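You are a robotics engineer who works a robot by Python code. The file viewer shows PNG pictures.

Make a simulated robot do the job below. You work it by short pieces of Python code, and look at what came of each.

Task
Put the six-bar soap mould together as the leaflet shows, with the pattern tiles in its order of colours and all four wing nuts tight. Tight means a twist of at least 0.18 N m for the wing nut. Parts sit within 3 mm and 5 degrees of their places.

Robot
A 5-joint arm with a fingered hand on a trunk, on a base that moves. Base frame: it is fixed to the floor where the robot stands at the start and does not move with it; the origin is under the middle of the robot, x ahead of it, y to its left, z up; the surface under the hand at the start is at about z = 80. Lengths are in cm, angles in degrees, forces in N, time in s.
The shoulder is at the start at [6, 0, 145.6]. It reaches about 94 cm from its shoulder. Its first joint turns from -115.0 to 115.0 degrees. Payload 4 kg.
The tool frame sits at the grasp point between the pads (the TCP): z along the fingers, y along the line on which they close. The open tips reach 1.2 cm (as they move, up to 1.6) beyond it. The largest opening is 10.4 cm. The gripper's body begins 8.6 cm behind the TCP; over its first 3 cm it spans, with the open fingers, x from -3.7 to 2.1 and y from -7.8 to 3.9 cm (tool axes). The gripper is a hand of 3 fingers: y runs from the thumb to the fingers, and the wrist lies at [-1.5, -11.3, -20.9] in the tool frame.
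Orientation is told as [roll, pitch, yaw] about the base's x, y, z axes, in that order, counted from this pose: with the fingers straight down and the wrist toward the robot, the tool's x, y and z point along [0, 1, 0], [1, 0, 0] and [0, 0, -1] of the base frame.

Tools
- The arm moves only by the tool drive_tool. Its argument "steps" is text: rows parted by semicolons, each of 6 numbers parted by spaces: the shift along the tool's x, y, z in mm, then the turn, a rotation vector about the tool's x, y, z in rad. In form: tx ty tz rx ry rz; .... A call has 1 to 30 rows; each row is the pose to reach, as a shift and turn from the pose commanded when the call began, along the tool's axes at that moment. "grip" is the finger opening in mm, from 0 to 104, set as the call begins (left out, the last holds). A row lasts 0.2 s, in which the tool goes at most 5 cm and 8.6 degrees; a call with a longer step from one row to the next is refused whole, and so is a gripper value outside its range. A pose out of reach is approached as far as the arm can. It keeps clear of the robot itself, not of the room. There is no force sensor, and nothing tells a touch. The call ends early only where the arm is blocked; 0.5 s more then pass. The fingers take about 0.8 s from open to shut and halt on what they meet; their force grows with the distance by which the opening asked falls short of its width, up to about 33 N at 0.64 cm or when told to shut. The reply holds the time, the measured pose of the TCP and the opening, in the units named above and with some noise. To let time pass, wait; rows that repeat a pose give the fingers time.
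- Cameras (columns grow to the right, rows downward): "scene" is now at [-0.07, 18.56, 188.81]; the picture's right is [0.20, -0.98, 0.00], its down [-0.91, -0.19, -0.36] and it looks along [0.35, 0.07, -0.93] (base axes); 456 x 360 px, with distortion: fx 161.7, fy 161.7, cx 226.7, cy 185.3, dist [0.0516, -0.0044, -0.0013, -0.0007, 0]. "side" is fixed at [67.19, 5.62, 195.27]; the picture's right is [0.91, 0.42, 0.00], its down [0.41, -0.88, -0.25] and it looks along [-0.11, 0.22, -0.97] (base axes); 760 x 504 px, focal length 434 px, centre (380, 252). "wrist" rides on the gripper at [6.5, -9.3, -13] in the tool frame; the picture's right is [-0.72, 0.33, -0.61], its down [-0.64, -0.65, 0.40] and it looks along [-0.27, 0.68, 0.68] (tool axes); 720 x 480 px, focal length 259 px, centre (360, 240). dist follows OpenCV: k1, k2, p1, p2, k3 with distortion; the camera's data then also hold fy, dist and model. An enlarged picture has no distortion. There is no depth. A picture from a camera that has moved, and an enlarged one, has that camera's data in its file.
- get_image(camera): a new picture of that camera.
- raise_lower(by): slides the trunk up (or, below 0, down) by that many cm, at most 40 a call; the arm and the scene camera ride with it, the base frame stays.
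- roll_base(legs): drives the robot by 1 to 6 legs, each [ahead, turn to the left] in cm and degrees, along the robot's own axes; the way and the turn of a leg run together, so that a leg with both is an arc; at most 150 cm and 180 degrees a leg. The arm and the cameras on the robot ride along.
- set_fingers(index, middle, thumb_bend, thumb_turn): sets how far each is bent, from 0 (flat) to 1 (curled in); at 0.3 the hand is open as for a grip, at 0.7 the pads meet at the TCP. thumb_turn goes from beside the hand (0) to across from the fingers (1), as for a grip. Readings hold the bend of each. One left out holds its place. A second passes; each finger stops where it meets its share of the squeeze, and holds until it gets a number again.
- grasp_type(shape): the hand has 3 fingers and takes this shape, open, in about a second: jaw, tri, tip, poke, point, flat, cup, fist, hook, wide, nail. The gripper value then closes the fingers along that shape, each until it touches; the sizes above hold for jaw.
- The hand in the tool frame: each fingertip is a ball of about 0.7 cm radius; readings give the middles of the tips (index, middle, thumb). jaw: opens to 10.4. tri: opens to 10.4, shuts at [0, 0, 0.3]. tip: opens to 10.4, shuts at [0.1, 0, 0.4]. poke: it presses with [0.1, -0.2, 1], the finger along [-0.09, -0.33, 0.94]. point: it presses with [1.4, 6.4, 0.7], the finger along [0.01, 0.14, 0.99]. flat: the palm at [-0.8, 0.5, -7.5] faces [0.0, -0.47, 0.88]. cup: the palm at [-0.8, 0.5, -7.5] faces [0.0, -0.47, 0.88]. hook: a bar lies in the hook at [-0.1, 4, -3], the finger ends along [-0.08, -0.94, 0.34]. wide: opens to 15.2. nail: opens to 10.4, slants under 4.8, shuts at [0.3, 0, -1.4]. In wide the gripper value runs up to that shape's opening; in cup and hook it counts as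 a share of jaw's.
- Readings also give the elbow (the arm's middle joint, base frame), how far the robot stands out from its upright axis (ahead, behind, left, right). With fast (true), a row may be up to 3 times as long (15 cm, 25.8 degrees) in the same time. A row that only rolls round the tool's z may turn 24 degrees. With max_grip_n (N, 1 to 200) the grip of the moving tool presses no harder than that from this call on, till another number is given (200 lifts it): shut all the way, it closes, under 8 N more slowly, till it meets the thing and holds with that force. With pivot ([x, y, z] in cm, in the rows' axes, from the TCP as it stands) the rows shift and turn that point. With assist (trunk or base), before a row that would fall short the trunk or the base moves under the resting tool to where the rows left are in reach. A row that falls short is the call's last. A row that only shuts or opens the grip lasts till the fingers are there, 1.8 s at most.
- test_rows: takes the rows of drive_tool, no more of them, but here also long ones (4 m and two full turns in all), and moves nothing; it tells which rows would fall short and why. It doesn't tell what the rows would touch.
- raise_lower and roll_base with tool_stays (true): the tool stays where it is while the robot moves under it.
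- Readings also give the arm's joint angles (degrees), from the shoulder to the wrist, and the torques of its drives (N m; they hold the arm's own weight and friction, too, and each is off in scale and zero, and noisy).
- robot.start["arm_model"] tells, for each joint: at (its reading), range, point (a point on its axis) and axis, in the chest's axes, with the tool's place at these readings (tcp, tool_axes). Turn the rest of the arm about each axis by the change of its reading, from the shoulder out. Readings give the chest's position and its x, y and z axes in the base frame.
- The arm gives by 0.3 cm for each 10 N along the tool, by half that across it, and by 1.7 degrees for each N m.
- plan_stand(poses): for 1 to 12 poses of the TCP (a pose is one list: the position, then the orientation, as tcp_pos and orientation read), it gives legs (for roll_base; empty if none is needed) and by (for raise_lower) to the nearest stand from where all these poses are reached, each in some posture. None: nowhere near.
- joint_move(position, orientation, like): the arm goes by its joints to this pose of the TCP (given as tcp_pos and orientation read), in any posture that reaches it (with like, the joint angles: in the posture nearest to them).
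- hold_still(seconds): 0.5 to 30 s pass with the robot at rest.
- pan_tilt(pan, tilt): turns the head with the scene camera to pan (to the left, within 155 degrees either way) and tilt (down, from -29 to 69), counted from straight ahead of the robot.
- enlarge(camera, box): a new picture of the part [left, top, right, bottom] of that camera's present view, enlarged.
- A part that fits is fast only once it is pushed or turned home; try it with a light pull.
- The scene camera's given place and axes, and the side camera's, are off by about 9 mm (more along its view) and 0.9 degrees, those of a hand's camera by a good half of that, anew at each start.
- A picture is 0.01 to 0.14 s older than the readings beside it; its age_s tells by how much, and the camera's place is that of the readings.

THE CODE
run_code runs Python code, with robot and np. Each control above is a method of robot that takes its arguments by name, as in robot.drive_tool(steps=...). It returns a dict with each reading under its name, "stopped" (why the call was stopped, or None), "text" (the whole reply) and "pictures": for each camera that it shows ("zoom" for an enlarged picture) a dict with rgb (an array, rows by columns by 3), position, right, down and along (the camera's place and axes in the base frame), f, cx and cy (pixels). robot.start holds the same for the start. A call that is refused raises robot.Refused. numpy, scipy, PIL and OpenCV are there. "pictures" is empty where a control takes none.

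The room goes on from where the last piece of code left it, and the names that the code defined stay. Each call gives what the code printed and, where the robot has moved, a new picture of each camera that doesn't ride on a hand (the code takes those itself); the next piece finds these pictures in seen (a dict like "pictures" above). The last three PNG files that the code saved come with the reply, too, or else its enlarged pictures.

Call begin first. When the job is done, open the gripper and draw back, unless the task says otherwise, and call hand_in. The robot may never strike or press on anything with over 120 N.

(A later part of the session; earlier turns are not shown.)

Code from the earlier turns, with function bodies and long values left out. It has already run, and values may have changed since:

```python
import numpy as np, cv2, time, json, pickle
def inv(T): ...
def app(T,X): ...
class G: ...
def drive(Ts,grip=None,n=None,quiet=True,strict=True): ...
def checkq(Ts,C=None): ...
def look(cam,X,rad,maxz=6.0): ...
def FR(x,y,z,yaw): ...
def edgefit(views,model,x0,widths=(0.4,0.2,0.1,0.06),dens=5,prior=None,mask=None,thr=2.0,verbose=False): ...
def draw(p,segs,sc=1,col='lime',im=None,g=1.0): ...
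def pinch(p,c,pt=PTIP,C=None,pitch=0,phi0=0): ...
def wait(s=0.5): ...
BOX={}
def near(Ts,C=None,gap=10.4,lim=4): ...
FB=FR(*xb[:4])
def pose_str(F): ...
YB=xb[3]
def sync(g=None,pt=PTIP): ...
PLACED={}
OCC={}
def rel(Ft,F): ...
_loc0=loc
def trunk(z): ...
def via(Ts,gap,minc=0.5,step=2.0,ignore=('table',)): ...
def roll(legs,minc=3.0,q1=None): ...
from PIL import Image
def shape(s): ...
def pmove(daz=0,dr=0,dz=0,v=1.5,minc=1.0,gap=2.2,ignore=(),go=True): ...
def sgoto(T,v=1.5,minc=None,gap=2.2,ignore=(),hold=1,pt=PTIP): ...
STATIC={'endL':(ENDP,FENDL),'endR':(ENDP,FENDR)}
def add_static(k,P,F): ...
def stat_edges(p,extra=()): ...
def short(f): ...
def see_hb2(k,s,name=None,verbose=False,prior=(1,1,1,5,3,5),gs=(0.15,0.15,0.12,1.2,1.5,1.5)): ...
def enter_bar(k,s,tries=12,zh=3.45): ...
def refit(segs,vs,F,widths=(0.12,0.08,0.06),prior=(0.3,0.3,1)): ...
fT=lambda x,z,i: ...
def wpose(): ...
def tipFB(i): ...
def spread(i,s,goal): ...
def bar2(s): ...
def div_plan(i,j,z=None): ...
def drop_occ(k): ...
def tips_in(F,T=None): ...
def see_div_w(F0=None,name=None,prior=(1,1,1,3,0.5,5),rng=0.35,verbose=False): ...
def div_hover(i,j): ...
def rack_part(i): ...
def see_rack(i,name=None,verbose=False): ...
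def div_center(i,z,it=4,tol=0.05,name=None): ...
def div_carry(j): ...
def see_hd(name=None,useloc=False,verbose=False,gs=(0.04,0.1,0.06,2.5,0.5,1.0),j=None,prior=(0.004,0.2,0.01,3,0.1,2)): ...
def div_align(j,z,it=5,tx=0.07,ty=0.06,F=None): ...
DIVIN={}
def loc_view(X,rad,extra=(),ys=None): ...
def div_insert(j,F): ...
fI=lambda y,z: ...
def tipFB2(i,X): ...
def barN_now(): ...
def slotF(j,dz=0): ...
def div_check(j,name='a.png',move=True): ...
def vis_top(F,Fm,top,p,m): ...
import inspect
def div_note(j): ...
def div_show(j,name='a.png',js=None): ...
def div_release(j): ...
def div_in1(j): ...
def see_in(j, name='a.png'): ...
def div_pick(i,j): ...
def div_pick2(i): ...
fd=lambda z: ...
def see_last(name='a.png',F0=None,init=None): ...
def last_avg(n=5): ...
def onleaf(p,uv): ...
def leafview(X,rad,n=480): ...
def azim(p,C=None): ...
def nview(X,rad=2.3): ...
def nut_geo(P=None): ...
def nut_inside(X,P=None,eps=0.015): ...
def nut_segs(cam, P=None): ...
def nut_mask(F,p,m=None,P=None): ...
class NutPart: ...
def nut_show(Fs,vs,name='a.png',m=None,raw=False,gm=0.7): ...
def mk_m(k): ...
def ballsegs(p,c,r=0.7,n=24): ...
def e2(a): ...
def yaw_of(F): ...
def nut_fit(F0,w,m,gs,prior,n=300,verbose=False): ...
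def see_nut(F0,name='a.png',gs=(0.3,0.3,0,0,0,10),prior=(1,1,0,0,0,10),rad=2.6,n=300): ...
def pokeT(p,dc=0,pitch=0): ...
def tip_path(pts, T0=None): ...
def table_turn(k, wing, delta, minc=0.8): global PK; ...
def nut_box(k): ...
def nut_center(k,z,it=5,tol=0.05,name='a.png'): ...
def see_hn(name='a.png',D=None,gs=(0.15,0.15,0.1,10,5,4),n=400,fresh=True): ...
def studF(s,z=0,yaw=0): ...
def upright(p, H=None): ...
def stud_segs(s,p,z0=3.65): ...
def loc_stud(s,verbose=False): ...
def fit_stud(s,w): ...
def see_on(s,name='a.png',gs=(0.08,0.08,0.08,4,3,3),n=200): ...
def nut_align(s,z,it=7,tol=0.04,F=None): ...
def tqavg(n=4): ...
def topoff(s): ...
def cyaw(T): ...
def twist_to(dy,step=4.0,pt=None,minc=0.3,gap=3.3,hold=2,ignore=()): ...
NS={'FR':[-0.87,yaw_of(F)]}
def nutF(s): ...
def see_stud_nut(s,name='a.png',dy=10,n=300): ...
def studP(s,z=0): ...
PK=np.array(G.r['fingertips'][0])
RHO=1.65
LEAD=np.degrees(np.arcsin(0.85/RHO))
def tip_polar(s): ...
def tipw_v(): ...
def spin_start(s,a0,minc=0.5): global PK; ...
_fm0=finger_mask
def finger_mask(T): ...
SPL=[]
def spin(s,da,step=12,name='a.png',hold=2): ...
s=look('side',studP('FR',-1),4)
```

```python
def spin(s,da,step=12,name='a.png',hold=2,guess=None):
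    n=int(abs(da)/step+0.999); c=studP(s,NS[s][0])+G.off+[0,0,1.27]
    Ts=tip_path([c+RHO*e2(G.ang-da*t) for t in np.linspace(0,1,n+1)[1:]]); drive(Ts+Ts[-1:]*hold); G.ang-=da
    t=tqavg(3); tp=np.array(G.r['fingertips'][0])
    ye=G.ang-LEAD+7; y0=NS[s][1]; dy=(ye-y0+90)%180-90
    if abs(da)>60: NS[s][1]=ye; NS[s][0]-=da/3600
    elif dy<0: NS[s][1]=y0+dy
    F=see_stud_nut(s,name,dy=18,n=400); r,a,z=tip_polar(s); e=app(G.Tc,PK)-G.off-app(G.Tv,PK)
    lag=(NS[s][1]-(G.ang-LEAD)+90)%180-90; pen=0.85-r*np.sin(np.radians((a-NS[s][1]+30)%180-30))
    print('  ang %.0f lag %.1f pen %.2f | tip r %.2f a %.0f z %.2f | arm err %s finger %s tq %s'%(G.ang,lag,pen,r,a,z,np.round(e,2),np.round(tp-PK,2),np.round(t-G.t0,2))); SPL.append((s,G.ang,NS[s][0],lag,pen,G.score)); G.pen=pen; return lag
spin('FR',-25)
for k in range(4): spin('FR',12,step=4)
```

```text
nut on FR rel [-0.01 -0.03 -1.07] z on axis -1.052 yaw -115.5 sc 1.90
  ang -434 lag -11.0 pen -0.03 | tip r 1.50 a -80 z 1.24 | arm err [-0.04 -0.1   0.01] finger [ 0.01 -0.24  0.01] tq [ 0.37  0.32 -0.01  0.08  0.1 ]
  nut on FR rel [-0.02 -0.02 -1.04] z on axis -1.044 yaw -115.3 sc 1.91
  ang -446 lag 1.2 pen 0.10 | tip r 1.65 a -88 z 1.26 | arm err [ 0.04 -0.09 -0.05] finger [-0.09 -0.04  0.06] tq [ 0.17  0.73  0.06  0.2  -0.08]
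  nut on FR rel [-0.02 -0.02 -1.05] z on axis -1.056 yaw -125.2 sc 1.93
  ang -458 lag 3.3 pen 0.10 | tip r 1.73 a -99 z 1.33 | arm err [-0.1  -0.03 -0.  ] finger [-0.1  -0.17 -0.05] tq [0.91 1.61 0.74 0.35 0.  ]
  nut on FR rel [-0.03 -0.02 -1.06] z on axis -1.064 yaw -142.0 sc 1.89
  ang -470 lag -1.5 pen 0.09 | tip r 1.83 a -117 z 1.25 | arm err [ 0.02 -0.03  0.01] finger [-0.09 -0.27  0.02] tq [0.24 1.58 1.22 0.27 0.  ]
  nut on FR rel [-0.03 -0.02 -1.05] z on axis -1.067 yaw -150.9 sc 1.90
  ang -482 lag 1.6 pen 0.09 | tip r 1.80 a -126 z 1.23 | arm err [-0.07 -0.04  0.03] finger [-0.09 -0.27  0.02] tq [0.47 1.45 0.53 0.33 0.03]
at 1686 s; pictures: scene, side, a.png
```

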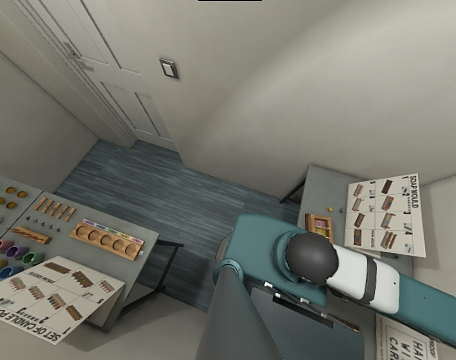

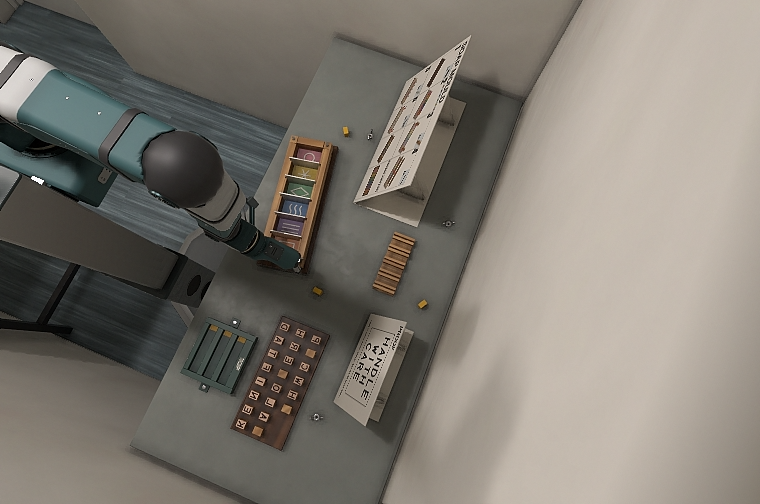

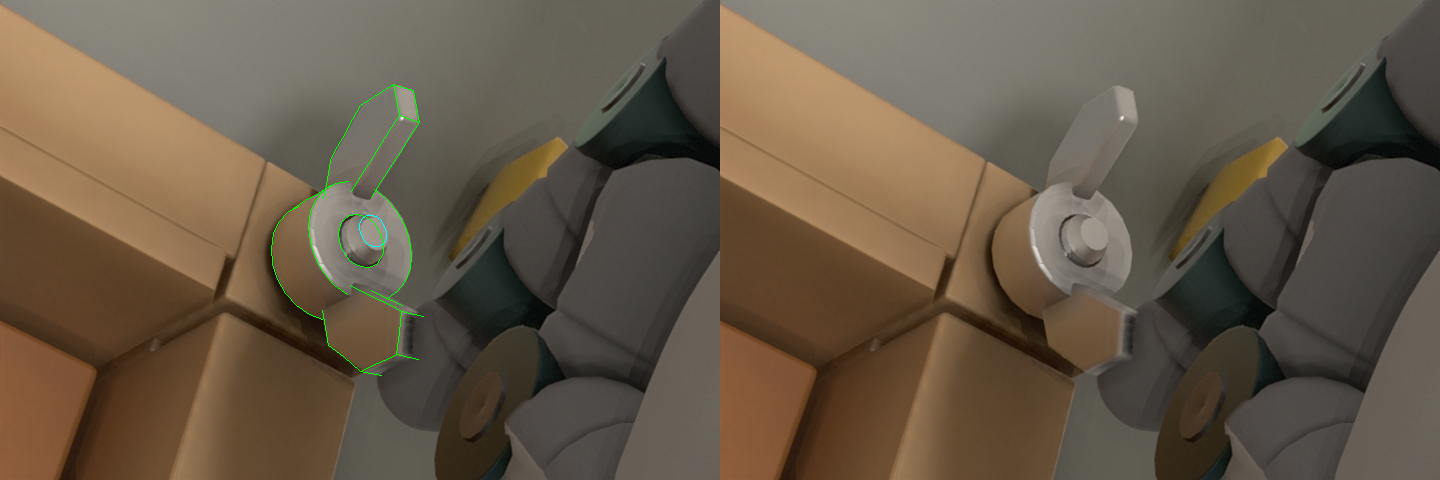

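```python
def run_down(s,zstop,nmax=16,da=50):
    for k in range(nmax):
        lag=spin(s,da,step=10)
        if G.pen>0.28 or lag>16:
            spin(s,-(lag+12),step=10); lag=spin(s,24,step=4)
            if G.pen>0.28 or lag>16: print('resists'); return False
        if NS[s][0]<zstop and G.score>1.7: return True
run_down('FR',-1.24,nmax=13)
```

```text
nut on FR rel [-0.06  0.02 -1.02] z on axis -1.077 yaw 156.1 sc 1.97
  ang -532 lag -1.4 pen -0.13 | tip r 1.95 a -174 z 1.46 | arm err [ 0.05 -0.14 -0.09] finger [-0.09 -0.27 -0.08] tq [0.29 0.39 0.65 0.02 0.01]
Traceback (most recent call last):
  File "code256", line 4, in run_down
    lag=spin(s,da,step=10)
  File "code255", line 9, in spin
    F=see_stud_nut(s,name,dy=18,n=400); r,a,z=tip_polar(s); e=app(G.Tc,PK)-G.off-app(G.Tv,PK)
  File "code250", line 8, in see_stud_nut
    F=nut_fit(F0,w,m,(0.06,0.06,0.15,0,0,dy),(0.3,0.3,0.3,0,0,10),n); p=app(inv(studF(s,ZS)),F[:3,3])
  File "code238", line 27, in nut_fit
    x=edgefit([w],lambda x,p:(lambda Fx:[(app(Fx,a),app(Fx,b)) for a,b in S])(mk(x)),np.zeros(len(ax)),widths=(0.07,0.04) if it==0 else (0.035,),dens=14,prior=[prior[k] for k in ax],thr=1.0,verbose=verbose and it==1)
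ValueError: need at least one array to concatenate
at 1690 s; pictures: scene, side, a.png
```

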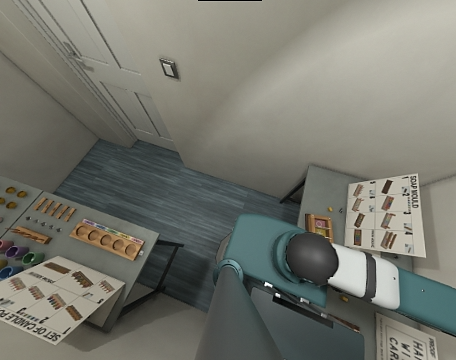

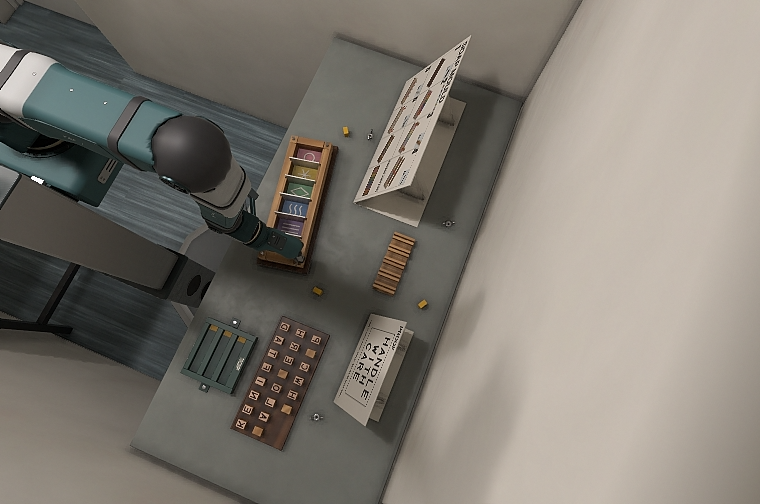

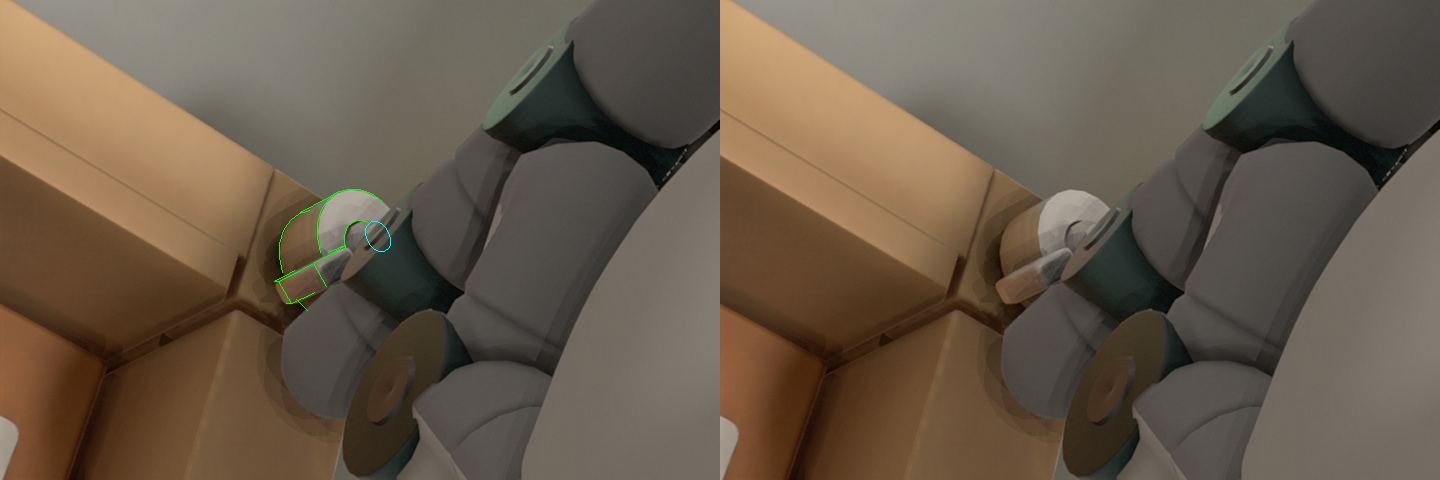

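```python
def blind(s,a=None):
    r=((G.ang if a is None else a)-azim(studP(s)))%360; return 72<r<188
def force_est(t):
    # tangential force at the fingertip from the shoulder's two drives and the wrist's
    p=app(G.Tc,PK); sh=app(G.C,[6,0,5.6]); L=np.hypot(*(p-sh)[:2])/100; Hh=(sh[2]-p[2])/100
    return np.array([0.5*(t[1]/Hh+t[3]/0.215),t[0]/L])
def spin(s,da,step=10,name='a.png',hold=2):
    n=int(abs(da)/step+0.999); c=studP(s,NS[s][0])+G.off+[0,0,1.27]
    Ts=tip_path([c+RHO*e2(G.ang-da*t) for t in np.linspace(0,1,n+1)[1:]]); drive(Ts+Ts[-1:]*hold); G.ang-=da
    t=tqavg(3)-G.t0; tp=np.array(G.r['fingertips'][0]); f=force_est(t); G.f=np.linalg.norm(f)
    ye=G.ang-LEAD+7; y0=NS[s][1]; dy=(ye-y0+90)%180-90
    if dy<0: NS[s][1]=y0+dy; NS[s][0]+=dy/3600
    if blind(s):
        print('  ang %.0f blind, force %s finger %s'%(G.ang,np.round(f,1),np.round(tp-PK,2))); G.pen=0; G.score=0; return 0
    F=see_stud_nut(s,name,dy=18,n=300); r,a,z=tip_polar(s); e=app(G.Tc,PK)-G.off-app(G.Tv,PK)
    lag=(NS[s][1]-(G.ang-LEAD)+90)%180-90; pen=0.85-r*np.sin(np.radians((a-NS[s][1]+30)%180-30))
    print('  ang %.0f lag %.1f pen %.2f | tip r %.2f z %.2f | arm err %s finger %s force %s roll %.2f'%(G.ang,lag,pen,r,z,np.round(e,2),np.round(tp-PK,2),np.round(f,1),t[4])); SPL.append((s,G.ang,NS[s][0],lag,pen,G.score)); G.pen=pen; return lag
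def run_down(s,zstop,nmax=16,da=50):
    for k in range(nmax):
        lag=spin(s,da if not blind(s,G.ang-da) else min(da,35))
        if G.f>6: print('force'); return False
        if G.pen>0.28 or lag>16:
            spin(s,-(lag+12),step=10); lag=spin(s,24,step=4)
            if G.pen>0.28 or lag>16 or G.f>6: print('resists'); return False
        if NS[s][0]<zstop and G.score>1.7: return True
NS['FR']=[-1.09,G.ang-LEAD]
run_down('FR',-1.24,nmax=14)
```

```text
ang -616 blind, force [-1.   2.2] finger [-0.1  -0.08  0.  ]
  nut on FR rel [-0.01 -0.01 -1.13] z on axis -1.127 yaw 26.3 sc 1.92
  ang -666 lag 3.8 pen 0.13 | tip r 1.72 z 1.29 | arm err [ 0.01 -0.16  0.01] finger [-0.16  0.09  0.01] force [-0.8  3.6] roll -0.10
  nut on FR rel [-0.01 -0.02 -1.14] z on axis -1.127 yaw -22.9 sc 1.82
  ang -716 lag 4.6 pen 0.04 | tip r 1.80 z 1.14 | arm err [ 0.05 -0.12  0.04] finger [-0.11  0.2   0.1 ] force [0.1 1.8] roll -0.11
  nut on FR rel [ 0.01 -0.04 -1.19] z on axis -1.136 yaw -72.1 sc 1.86
  ang -766 lag 5.4 pen 0.16 | tip r 1.63 z 1.34 | arm err [-0.02 -0.15 -0.12] finger [-0.14 -0.05  0.07] force [1.4 2.5] roll -0.15
  nut on FR rel [-0.03 -0.02 -1.14] z on axis -1.154 yaw -118.3 sc 1.89
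  ang -816 lag 9.2 pen 0.10 | tip r 1.70 z 1.25 | arm err [-0.04 -0.02 -0.04] finger [-0.08  0.08  0.08] force [0.7 0.4] roll 0.00
  nut on FR rel [ 0.01 -0.04 -1.21] z on axis -1.162 yaw -172.3 sc 1.91
  ang -866 lag 5.2 pen 0.16 | tip r 1.79 z 1.35 | arm err [-0.02 -0.09 -0.09] finger [-0.07 -0.19  0.02] force [ 0.4 -0.2] roll 0.10
  ang -902 blind, force [-1.  -0.6] finger [-0.13 -0.25 -0.13]
  ang -936 blind, force [-1.8  3. ] finger [-0.04 -0.52 -0.06]
  ang -972 blind, force [-0.8  2.3] finger [-0.22  0.41  0.1 ]
  nut on FR rel [-0.01 -0.02 -1.24] z on axis -1.225 yaw 26.4 sc 1.89
  ang -1022 lag -1.1 pen 0.18 | tip r 1.83 z 1.25 | arm err [ 0.07 -0.13 -0.04] finger [-0.22  0.41  0.1 ] force [-0.3  2.4] roll -0.01
  nut on FR rel [-0.   -0.02 -1.23] z on axis -1.222 yaw -15.7 sc 1.84
  ang -1072 lag 6.8 pen 0.20 | tip r 1.29 z 1.48 | arm err [ 0.05 -0.17 -0.16] finger [-0.07 -0.34 -0.05] force [-0.1  4.1] roll -0.20
  nut on FR rel [ 0.04 -0.07 -1.32] z on axis -1.220 yaw -67.5 sc 1.82
  ang -1122 lag 5.0 pen 0.08 | tip r 1.68 z 1.25 | arm err [ 0.03 -0.04 -0.06] finger [-0.04  0.07  0.08] force [1. 3.] roll -0.12
  nut on FR rel [ 0.   -0.04 -1.28] z on axis -1.249 yaw -115.1 sc 1.88
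  ang -1172 lag 7.4 pen 0.13 | tip r 1.76 z 1.37 | arm err [-0.06 -0.02 -0.07] finger [-0.13 -0.05  0.  ] force [1.9 1.9] roll -0.08
at 1712 s; pictures: scene, side, a.png
```

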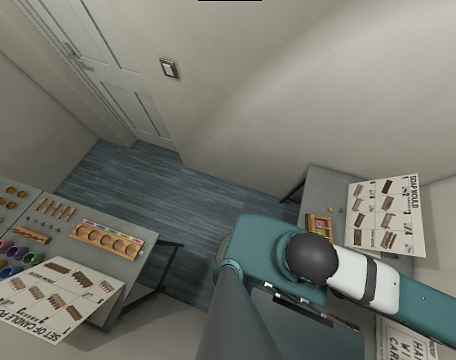

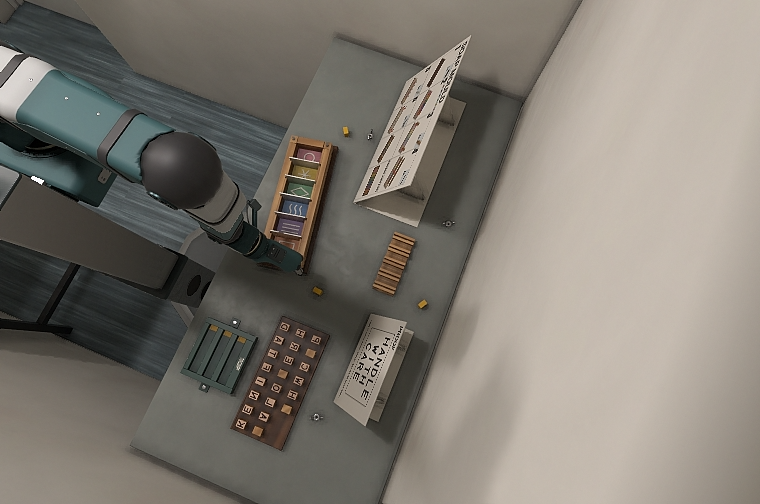

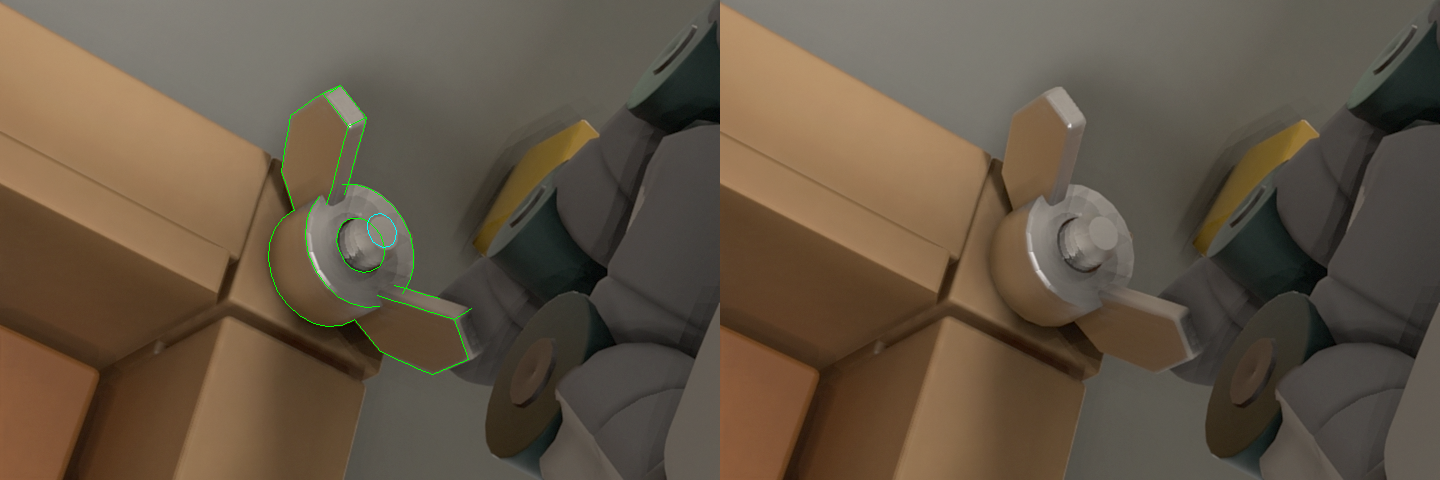

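```python
run_down('FR',-1.5,nmax=14,da=25)
```

```text
nut on FR rel [-0.02 -0.03 -1.26] z on axis -1.261 yaw -143.2 sc 1.88
  ang -1196 lag 4.4 pen 0.07 | tip r 1.70 z 1.33 | arm err [-0.05 -0.08 -0.04] finger [-0.13 -0.05  0.  ] force [ 1.7 -1.1] roll -0.04
  nut on FR rel [-0.04 -0.01 -1.24] z on axis -1.268 yaw -168.0 sc 1.89
  ang -1222 lag 4.5 pen 0.09 | tip r 1.79 z 1.31 | arm err [ 0.   -0.1  -0.02] finger [-0.15 -0.13 -0.01] force [ 1.1 -1.2] roll -0.01
  nut on FR rel [-0.06  0.02 -1.21] z on axis -1.275 yaw 168.0 sc 1.92
  ang -1246 lag 5.5 pen 0.09 | tip r 1.73 z 1.29 | arm err [ 0.05 -0.06 -0.09] finger [-0.09 -0.03  0.08] force [ 1.  -1.8] roll 0.06
  ang -1272 blind, force [-0.4 -0.5] finger [-0.09 -0.03  0.08]
  ang -1296 blind, force [-0.8 -0.5] finger [-0.09  0.21  0.09]
  ang -1322 blind, force [-0.8  2. ] finger [-0.09  0.21  0.09]
  ang -1346 blind, force [-1.6  2.1] finger [-0.09  0.21  0.09]
  nut on FR rel [-0.   -0.03 -1.34] z on axis -1.311 yaw 36.2 sc 1.78
  ang -1372 lag -1.3 pen 0.06 | tip r 1.79 z 1.28 | arm err [ 0.06 -0.15 -0.1 ] finger [-0.12  0.27  0.11] force [-0.8  3.3] roll -0.06
  nut on FR rel [ 0.02 -0.04 -1.38] z on axis -1.322 yaw 19.5 sc 1.88
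  ang -1396 lag 7.0 pen 0.09 | tip r 1.63 z 1.26 | arm err [ 0.19 -0.16 -0.11] finger [-0.11  0.09  0.13] force [-1.5  4.2] roll -0.14
  nut on FR rel [ 0.01 -0.04 -1.38] z on axis -1.331 yaw 1.4 sc 1.83
  ang -1422 lag 13.9 pen 0.20 | tip r 1.71 z 1.21 | arm err [ 0.1  -0.28 -0.06] finger [-0.11  0.09  0.13] force [-1.   5.4] roll -0.20
  nut on FR rel [ 0.01 -0.02 -1.35] z on axis -1.318 yaw -18.3 sc 1.85
  ang -1446 lag 19.2 pen 0.29 | tip r 1.96 z 1.15 | arm err [-0.01 -0.37 -0.06] finger [-0.25  0.3   0.17] force [0.1 7.5] roll -0.26
force
at 1725 s; pictures: scene, side, a.png
```

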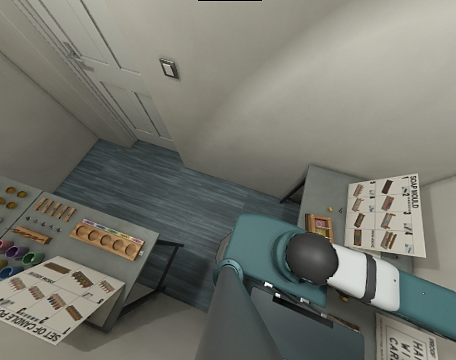

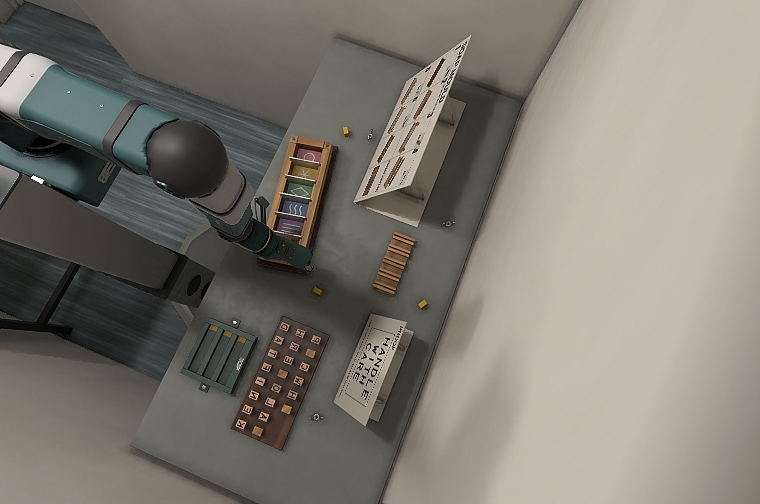

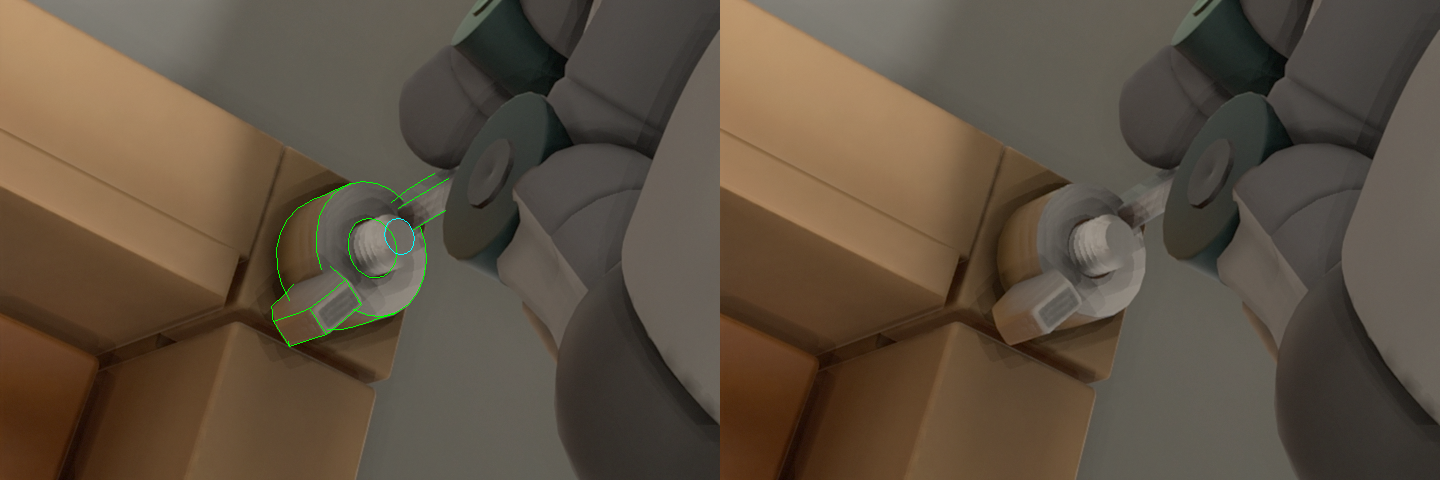

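```python
def mould_shift(verbose=False):
    vs=[look('side',app(FB,[0,y,2.5]),8) for y in (-10,10)]
    S={id(p):[(app(inv(FB),a),app(inv(FB),b)) for a,b in stat_edges(p)] for p in vs}
    x=edgefit(vs,lambda x,p:[(app(FB@FR(x[0],x[1],0,x[2]),a),app(FB@FR(x[0],x[1],0,x[2]),b)) for a,b in S[id(p)]],np.zeros(3),widths=(0.2,0.1,0.06),dens=4,prior=(1,1,3),verbose=verbose)
    return np.round(x,3)
print(mould_shift(True))
for k in range(3):
    spin('FR',12,step=4); ms=mould_shift(); print('   mould',ms)
    if np.abs(ms[:2]).max()>0.12 or abs(ms[2])>0.4: break
```

```text
n 1870 med 0.0099 inl 0.94
[-0.   -0.   -0.01]
  nut on FR rel [ 0.01 -0.03 -1.33] z on axis -1.297 yaw -18.3 sc 1.89
  ang -1458 lag 31.2 pen 0.67 | tip r 2.33 z 1.22 | arm err [-0.29 -0.18 -0.07] finger [-0.23  0.4   0.11] force [3.6 2.3] roll -0.17
   mould [-0.    0.   -0.01]
  nut on FR rel [-0.08 -0.03 -1.34] z on axis -1.390 yaw -37.0 sc 1.53
  ang -1470 lag 24.5 pen 0.31 | tip r 2.17 z 1.29 | arm err [-0.51 -0.2  -0.03] finger [-0.19  0.06  0.11] force [3.  1.7] roll -0.10
   mould [-0.13  0.02 -0.64]
at 1728 s; pictures: scene, side, a.png
```

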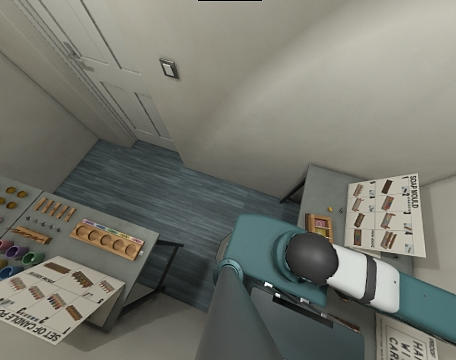

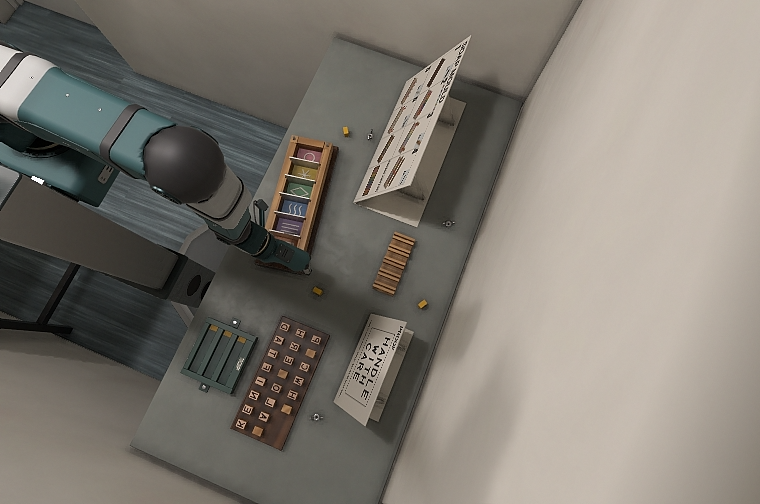

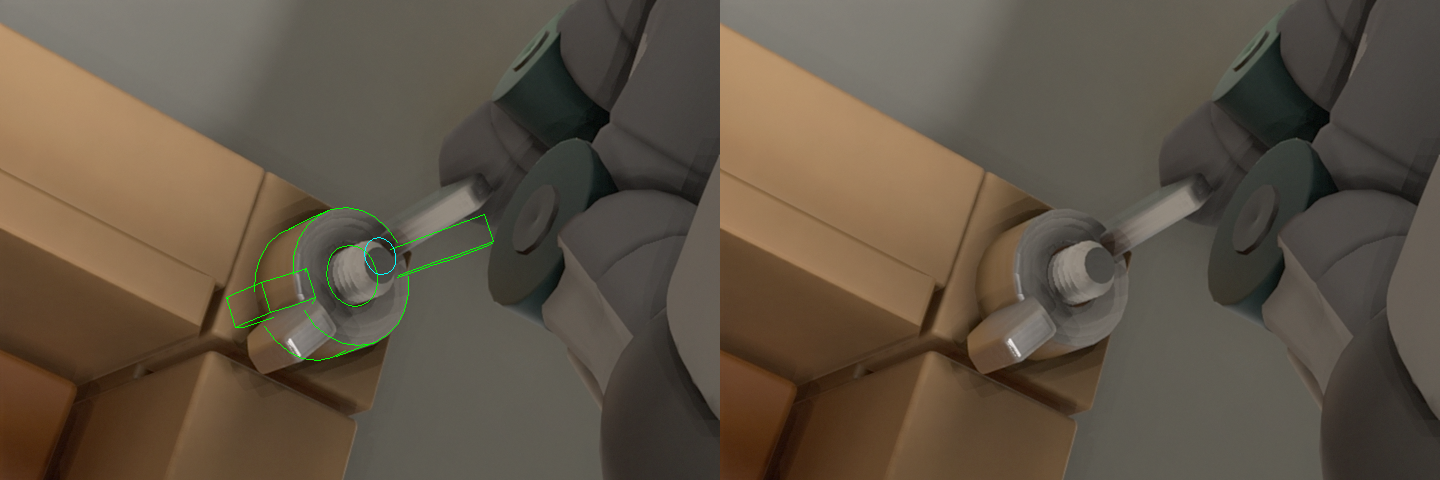

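```python
p=app(G.Tc,PK); u=e2(-15)
drive(tip_path([p+u*0.4,p+u*0.9,p+u*1.3,p+u*1.4+[0,0,0.6],p+u*1.4+[0,0,1.6],p+u*1.2+[0,0,3],p+u*0.8+[0,0,4.5],p+u*0.8+[0,0,5.5],p+u*0.8+[0,0,5.5]]))
print(mould_shift(True))
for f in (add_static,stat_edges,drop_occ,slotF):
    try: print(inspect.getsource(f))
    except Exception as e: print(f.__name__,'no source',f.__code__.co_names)
print({k:(type(v).__name__, [type(a).__name__ for a in v][:4]) for k,v in STATIC.items()}); print({k:[type(a).__name__ for a in v] for k,v in OCC.items()})
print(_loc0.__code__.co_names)
```

```text
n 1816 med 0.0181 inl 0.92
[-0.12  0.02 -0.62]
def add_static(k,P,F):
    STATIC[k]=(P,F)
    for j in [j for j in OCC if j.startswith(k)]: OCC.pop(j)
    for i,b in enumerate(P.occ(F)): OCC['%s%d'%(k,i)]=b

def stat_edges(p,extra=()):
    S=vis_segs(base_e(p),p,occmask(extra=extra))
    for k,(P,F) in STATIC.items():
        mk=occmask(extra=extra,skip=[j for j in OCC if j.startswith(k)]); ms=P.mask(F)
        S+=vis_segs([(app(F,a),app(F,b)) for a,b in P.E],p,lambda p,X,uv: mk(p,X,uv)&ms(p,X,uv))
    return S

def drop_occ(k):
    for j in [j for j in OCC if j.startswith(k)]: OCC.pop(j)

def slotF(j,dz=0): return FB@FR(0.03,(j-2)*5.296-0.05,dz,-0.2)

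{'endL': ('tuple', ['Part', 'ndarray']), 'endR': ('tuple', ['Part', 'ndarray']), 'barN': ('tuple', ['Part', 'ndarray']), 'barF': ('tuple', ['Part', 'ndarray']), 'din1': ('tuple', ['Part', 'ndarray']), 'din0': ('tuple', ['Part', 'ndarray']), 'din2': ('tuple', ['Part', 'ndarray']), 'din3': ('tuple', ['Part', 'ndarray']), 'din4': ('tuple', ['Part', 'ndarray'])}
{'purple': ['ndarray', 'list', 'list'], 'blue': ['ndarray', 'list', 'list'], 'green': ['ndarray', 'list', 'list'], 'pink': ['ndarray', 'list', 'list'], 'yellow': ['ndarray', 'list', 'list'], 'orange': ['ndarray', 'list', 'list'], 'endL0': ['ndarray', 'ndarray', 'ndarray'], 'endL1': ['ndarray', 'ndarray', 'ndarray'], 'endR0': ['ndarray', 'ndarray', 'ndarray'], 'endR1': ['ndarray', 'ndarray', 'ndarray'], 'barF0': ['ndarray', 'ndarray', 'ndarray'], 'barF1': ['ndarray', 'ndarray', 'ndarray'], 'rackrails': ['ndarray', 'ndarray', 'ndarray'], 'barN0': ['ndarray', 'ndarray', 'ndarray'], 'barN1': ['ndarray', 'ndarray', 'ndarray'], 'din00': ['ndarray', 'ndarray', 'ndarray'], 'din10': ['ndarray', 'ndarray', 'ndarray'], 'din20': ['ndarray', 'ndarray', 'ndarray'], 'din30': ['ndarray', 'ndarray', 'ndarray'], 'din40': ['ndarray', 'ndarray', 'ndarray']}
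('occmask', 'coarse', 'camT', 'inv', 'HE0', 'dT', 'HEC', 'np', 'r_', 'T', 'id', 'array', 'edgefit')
at 1730 s; pictures: scene, side, 3792_zoom.png, 3793_zoom.png
```

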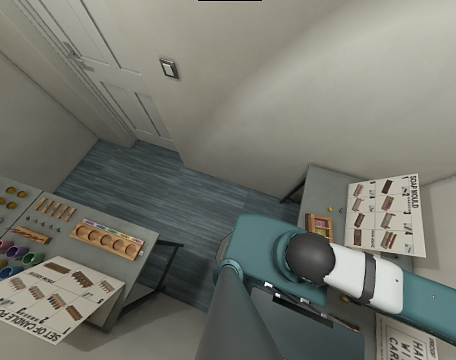

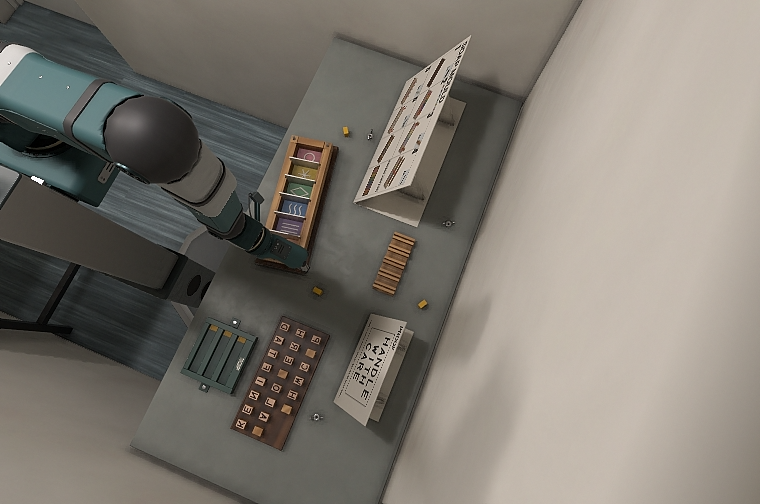

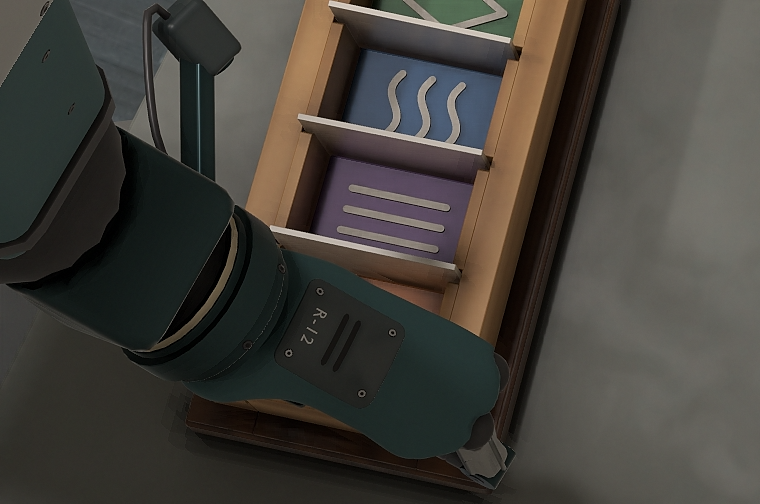

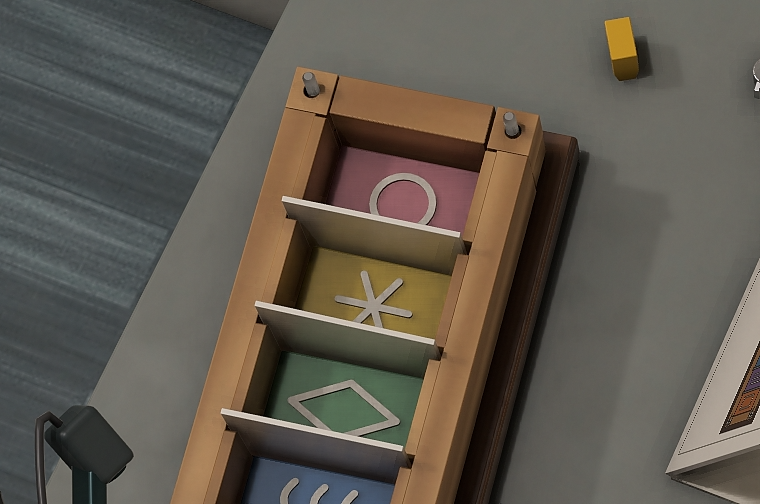

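```python
FB00=FB.copy()
def move_mould(x):
    global FB,YB
    M=FB@FR(x[0],x[1],0,x[2])@inv(FB); FB=M@FB; YB+=x[2]
    for k in PLACED: PLACED[k]=M@PLACED[k]
    for k in STATIC: STATIC[k]=(STATIC[k][0],M@STATIC[k][1])
    for k in OCC:
        if not k.startswith('rack'): OCC[k]=(M@OCC[k][0],)+tuple(OCC[k][1:])
    for k in BOX:
        if k.startswith(('base','stud','tiles','end','bar','din','on')): BOX[k]=(M@BOX[k][0],)+tuple(BOX[k][1:])
    for k in DIVIN: DIVIN[k]=M@DIVIN[k]
def track_mould():
    for it in range(3):
        x=mould_shift()
        if np.abs(x[:2]).max()<0.015 and abs(x[2])<0.04: break
        move_mould(x)
    print('  mould vs start',[np.round(a,2).tolist() for a in rel(FB00,FB)])
track_mould()
p=studP('FR',6.5); sgoto(pinch(p,azim(p)),v=2,minc=1,gap=0.5)
shape('tip'); drive([G.Tc]*3,grip=20,n=200); wait(0.5); print(G.r['fingertips'])
NS['FR']=[-1.33,-18.5]; F=see_stud_nut('FR',dy=8)
for pt_ in (0,10,20):
    out=[]
    for dc in (60,45,30,0,-30,-40,-45,-50,-55,-60,-70,-80,-90):
        try:
            T=pinch(studP('FR',-0.05),azim(p)+dc,pitch=pt_); checkq([T]); nr=near([T],gap=2.0,lim=3); nr.pop('studFR',None); k=min(nr,key=nr.get)
            out.append('%d:%s%.1f/l%.0f'%(dc,k,nr[k],np.degrees(np.arcsin(T[2,0]))))
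        except Exception as e: out.append('%d:x'%dc)
    print(pt_,out)
```

```text
mould vs start [[-0.13, 0.02, 0.0], [0.0, 0.0, -0.62]]
sgoto {}
[[0.02, 1.61, 0.4], [-0.96, -0.39, -4.73], [-0.09, -1.82, 0.4]]
  nut on FR rel [-0.05 -0.02 -1.3 ] z on axis -1.331 yaw -18.8 sc 1.82
0 ['60:x', '45:endR0.4/l-42', '30:endR0.6/l-24', '0:endR0.6/l-2', '-30:endR0.6/l21', '-40:endR0.6/l31', '-45:endR0.6/l38', '-50:barF0.6/l46', '-55:barF0.5/l60', '-60:x', '-70:x', '-80:x', '-90:x']
10 ['60:endR0.2/l-48', '45:endR0.2/l-28', '30:endR0.3/l-16', '0:endR0.4/l-1', '-30:endR0.4/l14', '-40:endR0.4/l21', '-45:endR0.4/l25', '-50:endR0.4/l30', '-55:barF0.4/l36', '-60:endR0.5/l44', '-70:x', '-80:x', '-90:x']
20 ['60:barF-0.1/l-27', '45:endR-0.0/l-16', '30:endR0.1/l-10', '0:endR0.2/l-1', '-30:endR0.1/l8', '-40:endR0.0/l12', '-45:endR0.0/l15', '-50:barF0.0/l17', '-55:endR0.1/l21', '-60:endR0.1/l25', '-70:endR0.3/l38', '-80:x', '-90:x']
at 1735 s; pictures: scene, side, a.png
```

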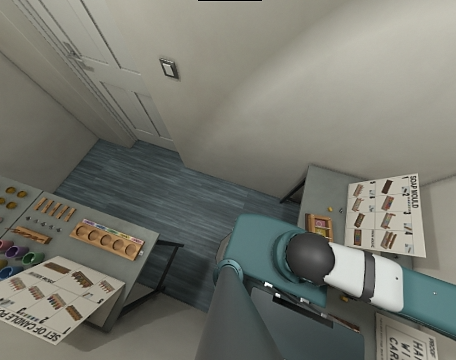

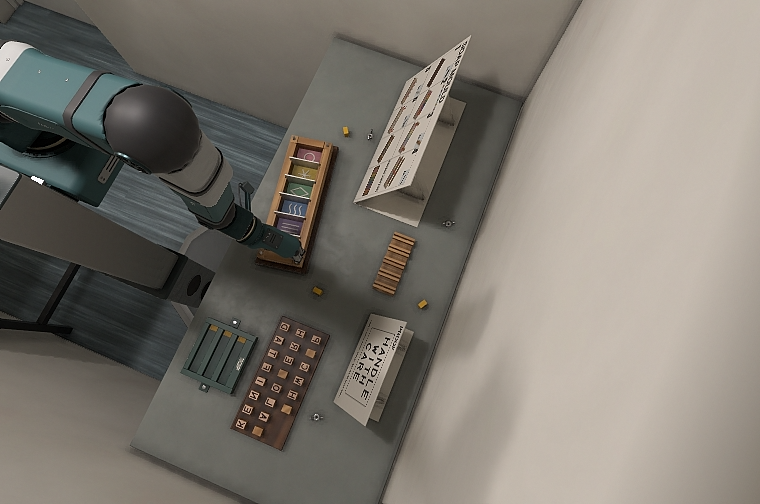

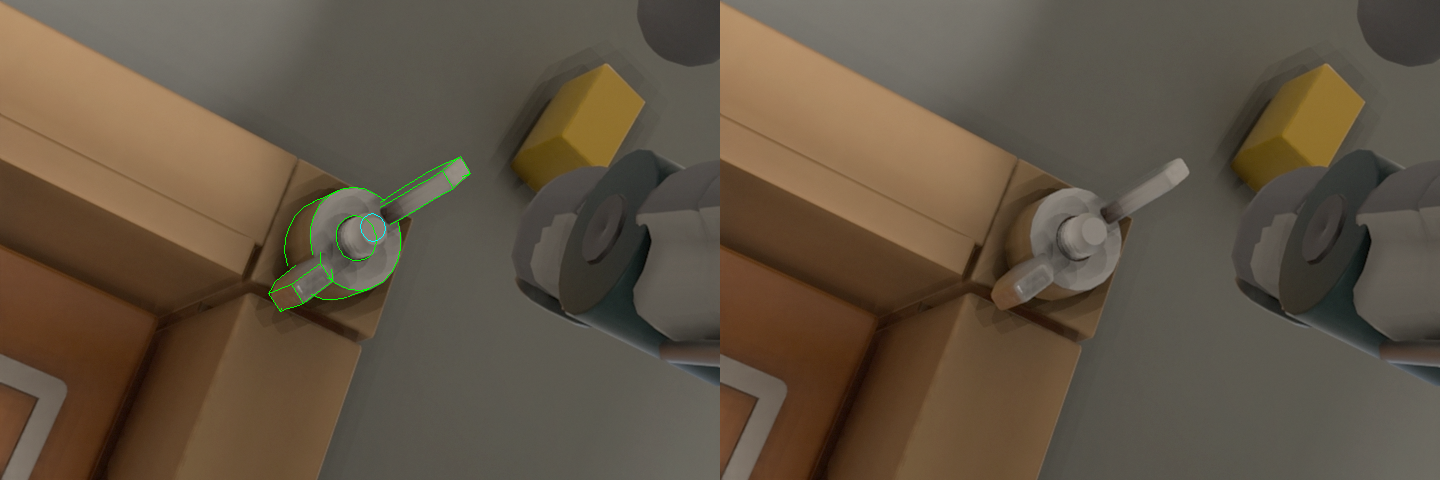

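```python
pmove(dz=2,minc=1,gap=2); roll([[11,0]]); trunk(140); print(azim(studP('FR')))
RC=1.5; PIT=5
def tips_polar(s):
    t=app(G.Tv,np.array(G.r['fingertips']))[[0,2]]-studP(s,NS[s][0]); return t
def couple_T(s,cy,z=1.27,off=None): return pinch(studP(s,NS[s][0]+z)+(G.off if off is None else off),cy,pt=G.pt,pitch=PIT)
def couple_start(s,lead=50):
    drive([G.Tc]*3,grip=16,n=200); wait(0.5); tp=np.array(G.r['fingertips']); G.pt=(tp[0]+tp[2])/2; print('tips',tp[[0,2]].tolist())
    az=azim(studP(s)); cy=az+(NS[s][1]+lead-az+90)%180-90; G.cy=cy; G.off=np.zeros(3)
    via([couple_T(s,cy,6.5)],gap=1.6,step=2); sync(pt=G.pt); sgoto(couple_T(s,cy,3.3),v=1.2,minc=0.3,gap=1.6,pt=G.pt,hold=2)
    for z in (3.3,2.6,1.27):
        if z<3: drive([couple_T(s,cy,zz) for zz in np.linspace(z+0.9,z,4)[1:]]+[couple_T(s,cy,z)]*2)
        for it in range(3):
            see_stud_nut(s,dy=5,n=120); t=tips_polar(s); e=t.mean(0)-[0,0,z]; print('   tips',np.round(t,2).tolist())
            if np.abs(e).max()<0.08 or it==2: break
            G.off=G.off-e*0.8; drive([couple_T(s,cy,z)]*3)
    G.t0=tqavg(8)
couple_start('FR')
```

```text
pmove {}
legs [[11, 0]] margins {'right': 16.0, 'left': 31.1, 'table': 3.4, 't2': 25.4, 'leg': 15.6} q1 92 arm {'din0': 7.8, 'din1': 7.7}
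base [-0.52 22.87 93.2 ]
-13.017620869198483
tips [[0.03, 1.48, 0.36], [0.03, -1.6, 0.29]]
via {}
sgoto {'studFR': 1.1, 'endR': 2.4, 'barF': 2.4}
  nut on FR rel [-0.03 -0.04 -1.31] z on axis -1.310 yaw -18.8 sc 1.80
   tips [[1.29, 0.75, 3.23], [-1.42, -0.68, 3.51]]
  nut on FR rel [-0.02 -0.05 -1.32] z on axis -1.310 yaw -18.9 sc 1.85
   tips [[1.29, 0.61, 2.48], [-1.43, -0.81, 2.76]]
  nut on FR rel [-0.02 -0.05 -1.33] z on axis -1.312 yaw -18.8 sc 1.87
   tips [[1.35, 0.74, 2.47], [-1.36, -0.69, 2.75]]
  nut on FR rel [-0.01 -0.06 -1.32] z on axis -1.306 yaw -18.8 sc 1.73
   tips [[1.36, 0.73, 1.27], [-1.35, -0.7, 1.55]]
  nut on FR rel [-0.04 -0.04 -1.3 ] z on axis -1.305 yaw -18.7 sc 1.79
   tips [[1.33, 0.81, 1.14], [-1.39, -0.62, 1.42]]
  nut on FR rel [-0.04 -0.03 -1.29] z on axis -1.300 yaw -18.8 sc 1.78
   tips [[1.38, 0.69, 1.13], [-1.34, -0.74, 1.4]]
at 1748 s; pictures: scene, side, a.png
```

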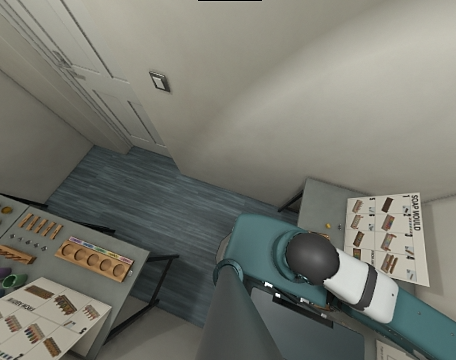

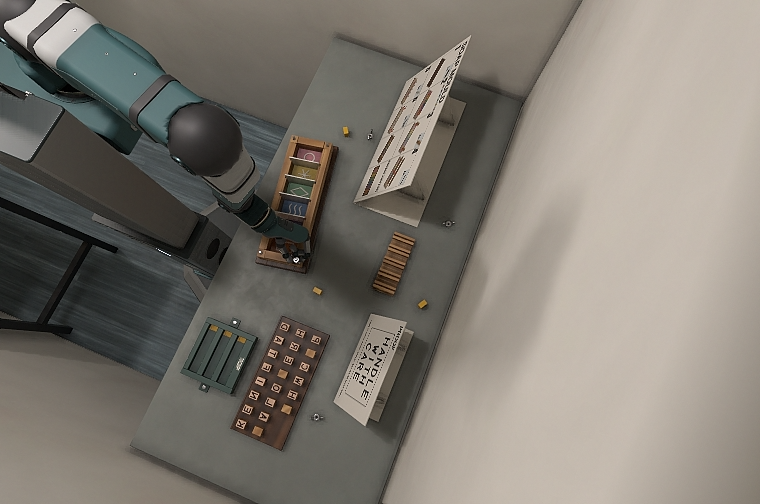

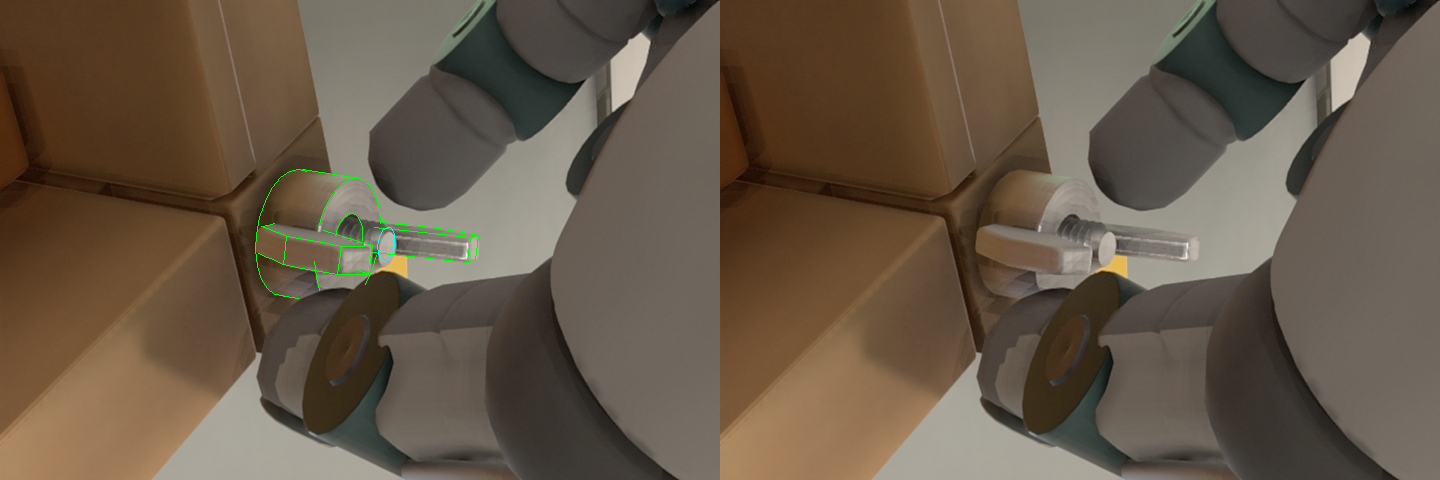

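```python
def couple_base(s,span=88,step=8):
    cy=G.cy; drive([couple_T(s,cy,z) for z in (1.8,2.4,3.0,3.6,3.9,3.9)]); B=[]; ys=cy-np.arange(0,span+1,step)
    Ts=[couple_T(s,y,1.27) for y in ys]; checkq(Ts); print(near(Ts,gap=1.6,lim=2.5))
    for y in ys:
        drive([couple_T(s,y+step/2 if y<cy else y,3.9),couple_T(s,y,3.9),couple_T(s,y,3.9)]); B.append(tqavg(6))
    drive([couple_T(s,y,3.9) for y in np.linspace(ys[-1],cy,16)]); drive([couple_T(s,cy,3.9)]*2)
    G.ys=ys; G.B=np.array(B); print(np.round(np.c_[ys,G.B],2))
    for z in (2.6,1.27):
        drive([couple_T(s,cy,zz) for zz in np.linspace(z+1.3,z,4)[1:]]+[couple_T(s,cy,z)]*2)
        for it in range(3):
            see_stud_nut(s,dy=5,n=120); t=tips_polar(s); e=t.mean(0)-[0,0,z]; print('   tips',np.round(t,2).tolist())
            if np.abs(e).max()<0.08 or it==2: break
            G.off=G.off-e*0.8; drive([couple_T(s,cy,z)]*3)
couple_base('FR')
```

```text
Traceback (most recent call last):
  File "code264", line 15, in <module>
    couple_base('FR')
    ~~~~~~~~~~~^^^^^^
  File "code264", line 4, in couple_base
    Ts=[couple_T(s,y,1.27) for y in ys]; checkq(Ts); print(near(Ts,gap=1.6,lim=2.5))
                                         ~~~~~~^^^^
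Stop: joint limit [111.87  84.31 118.09 -64.82  46.84] at [37.38 19.51 87.11]
at 1750 s; pictures: scene, side
```

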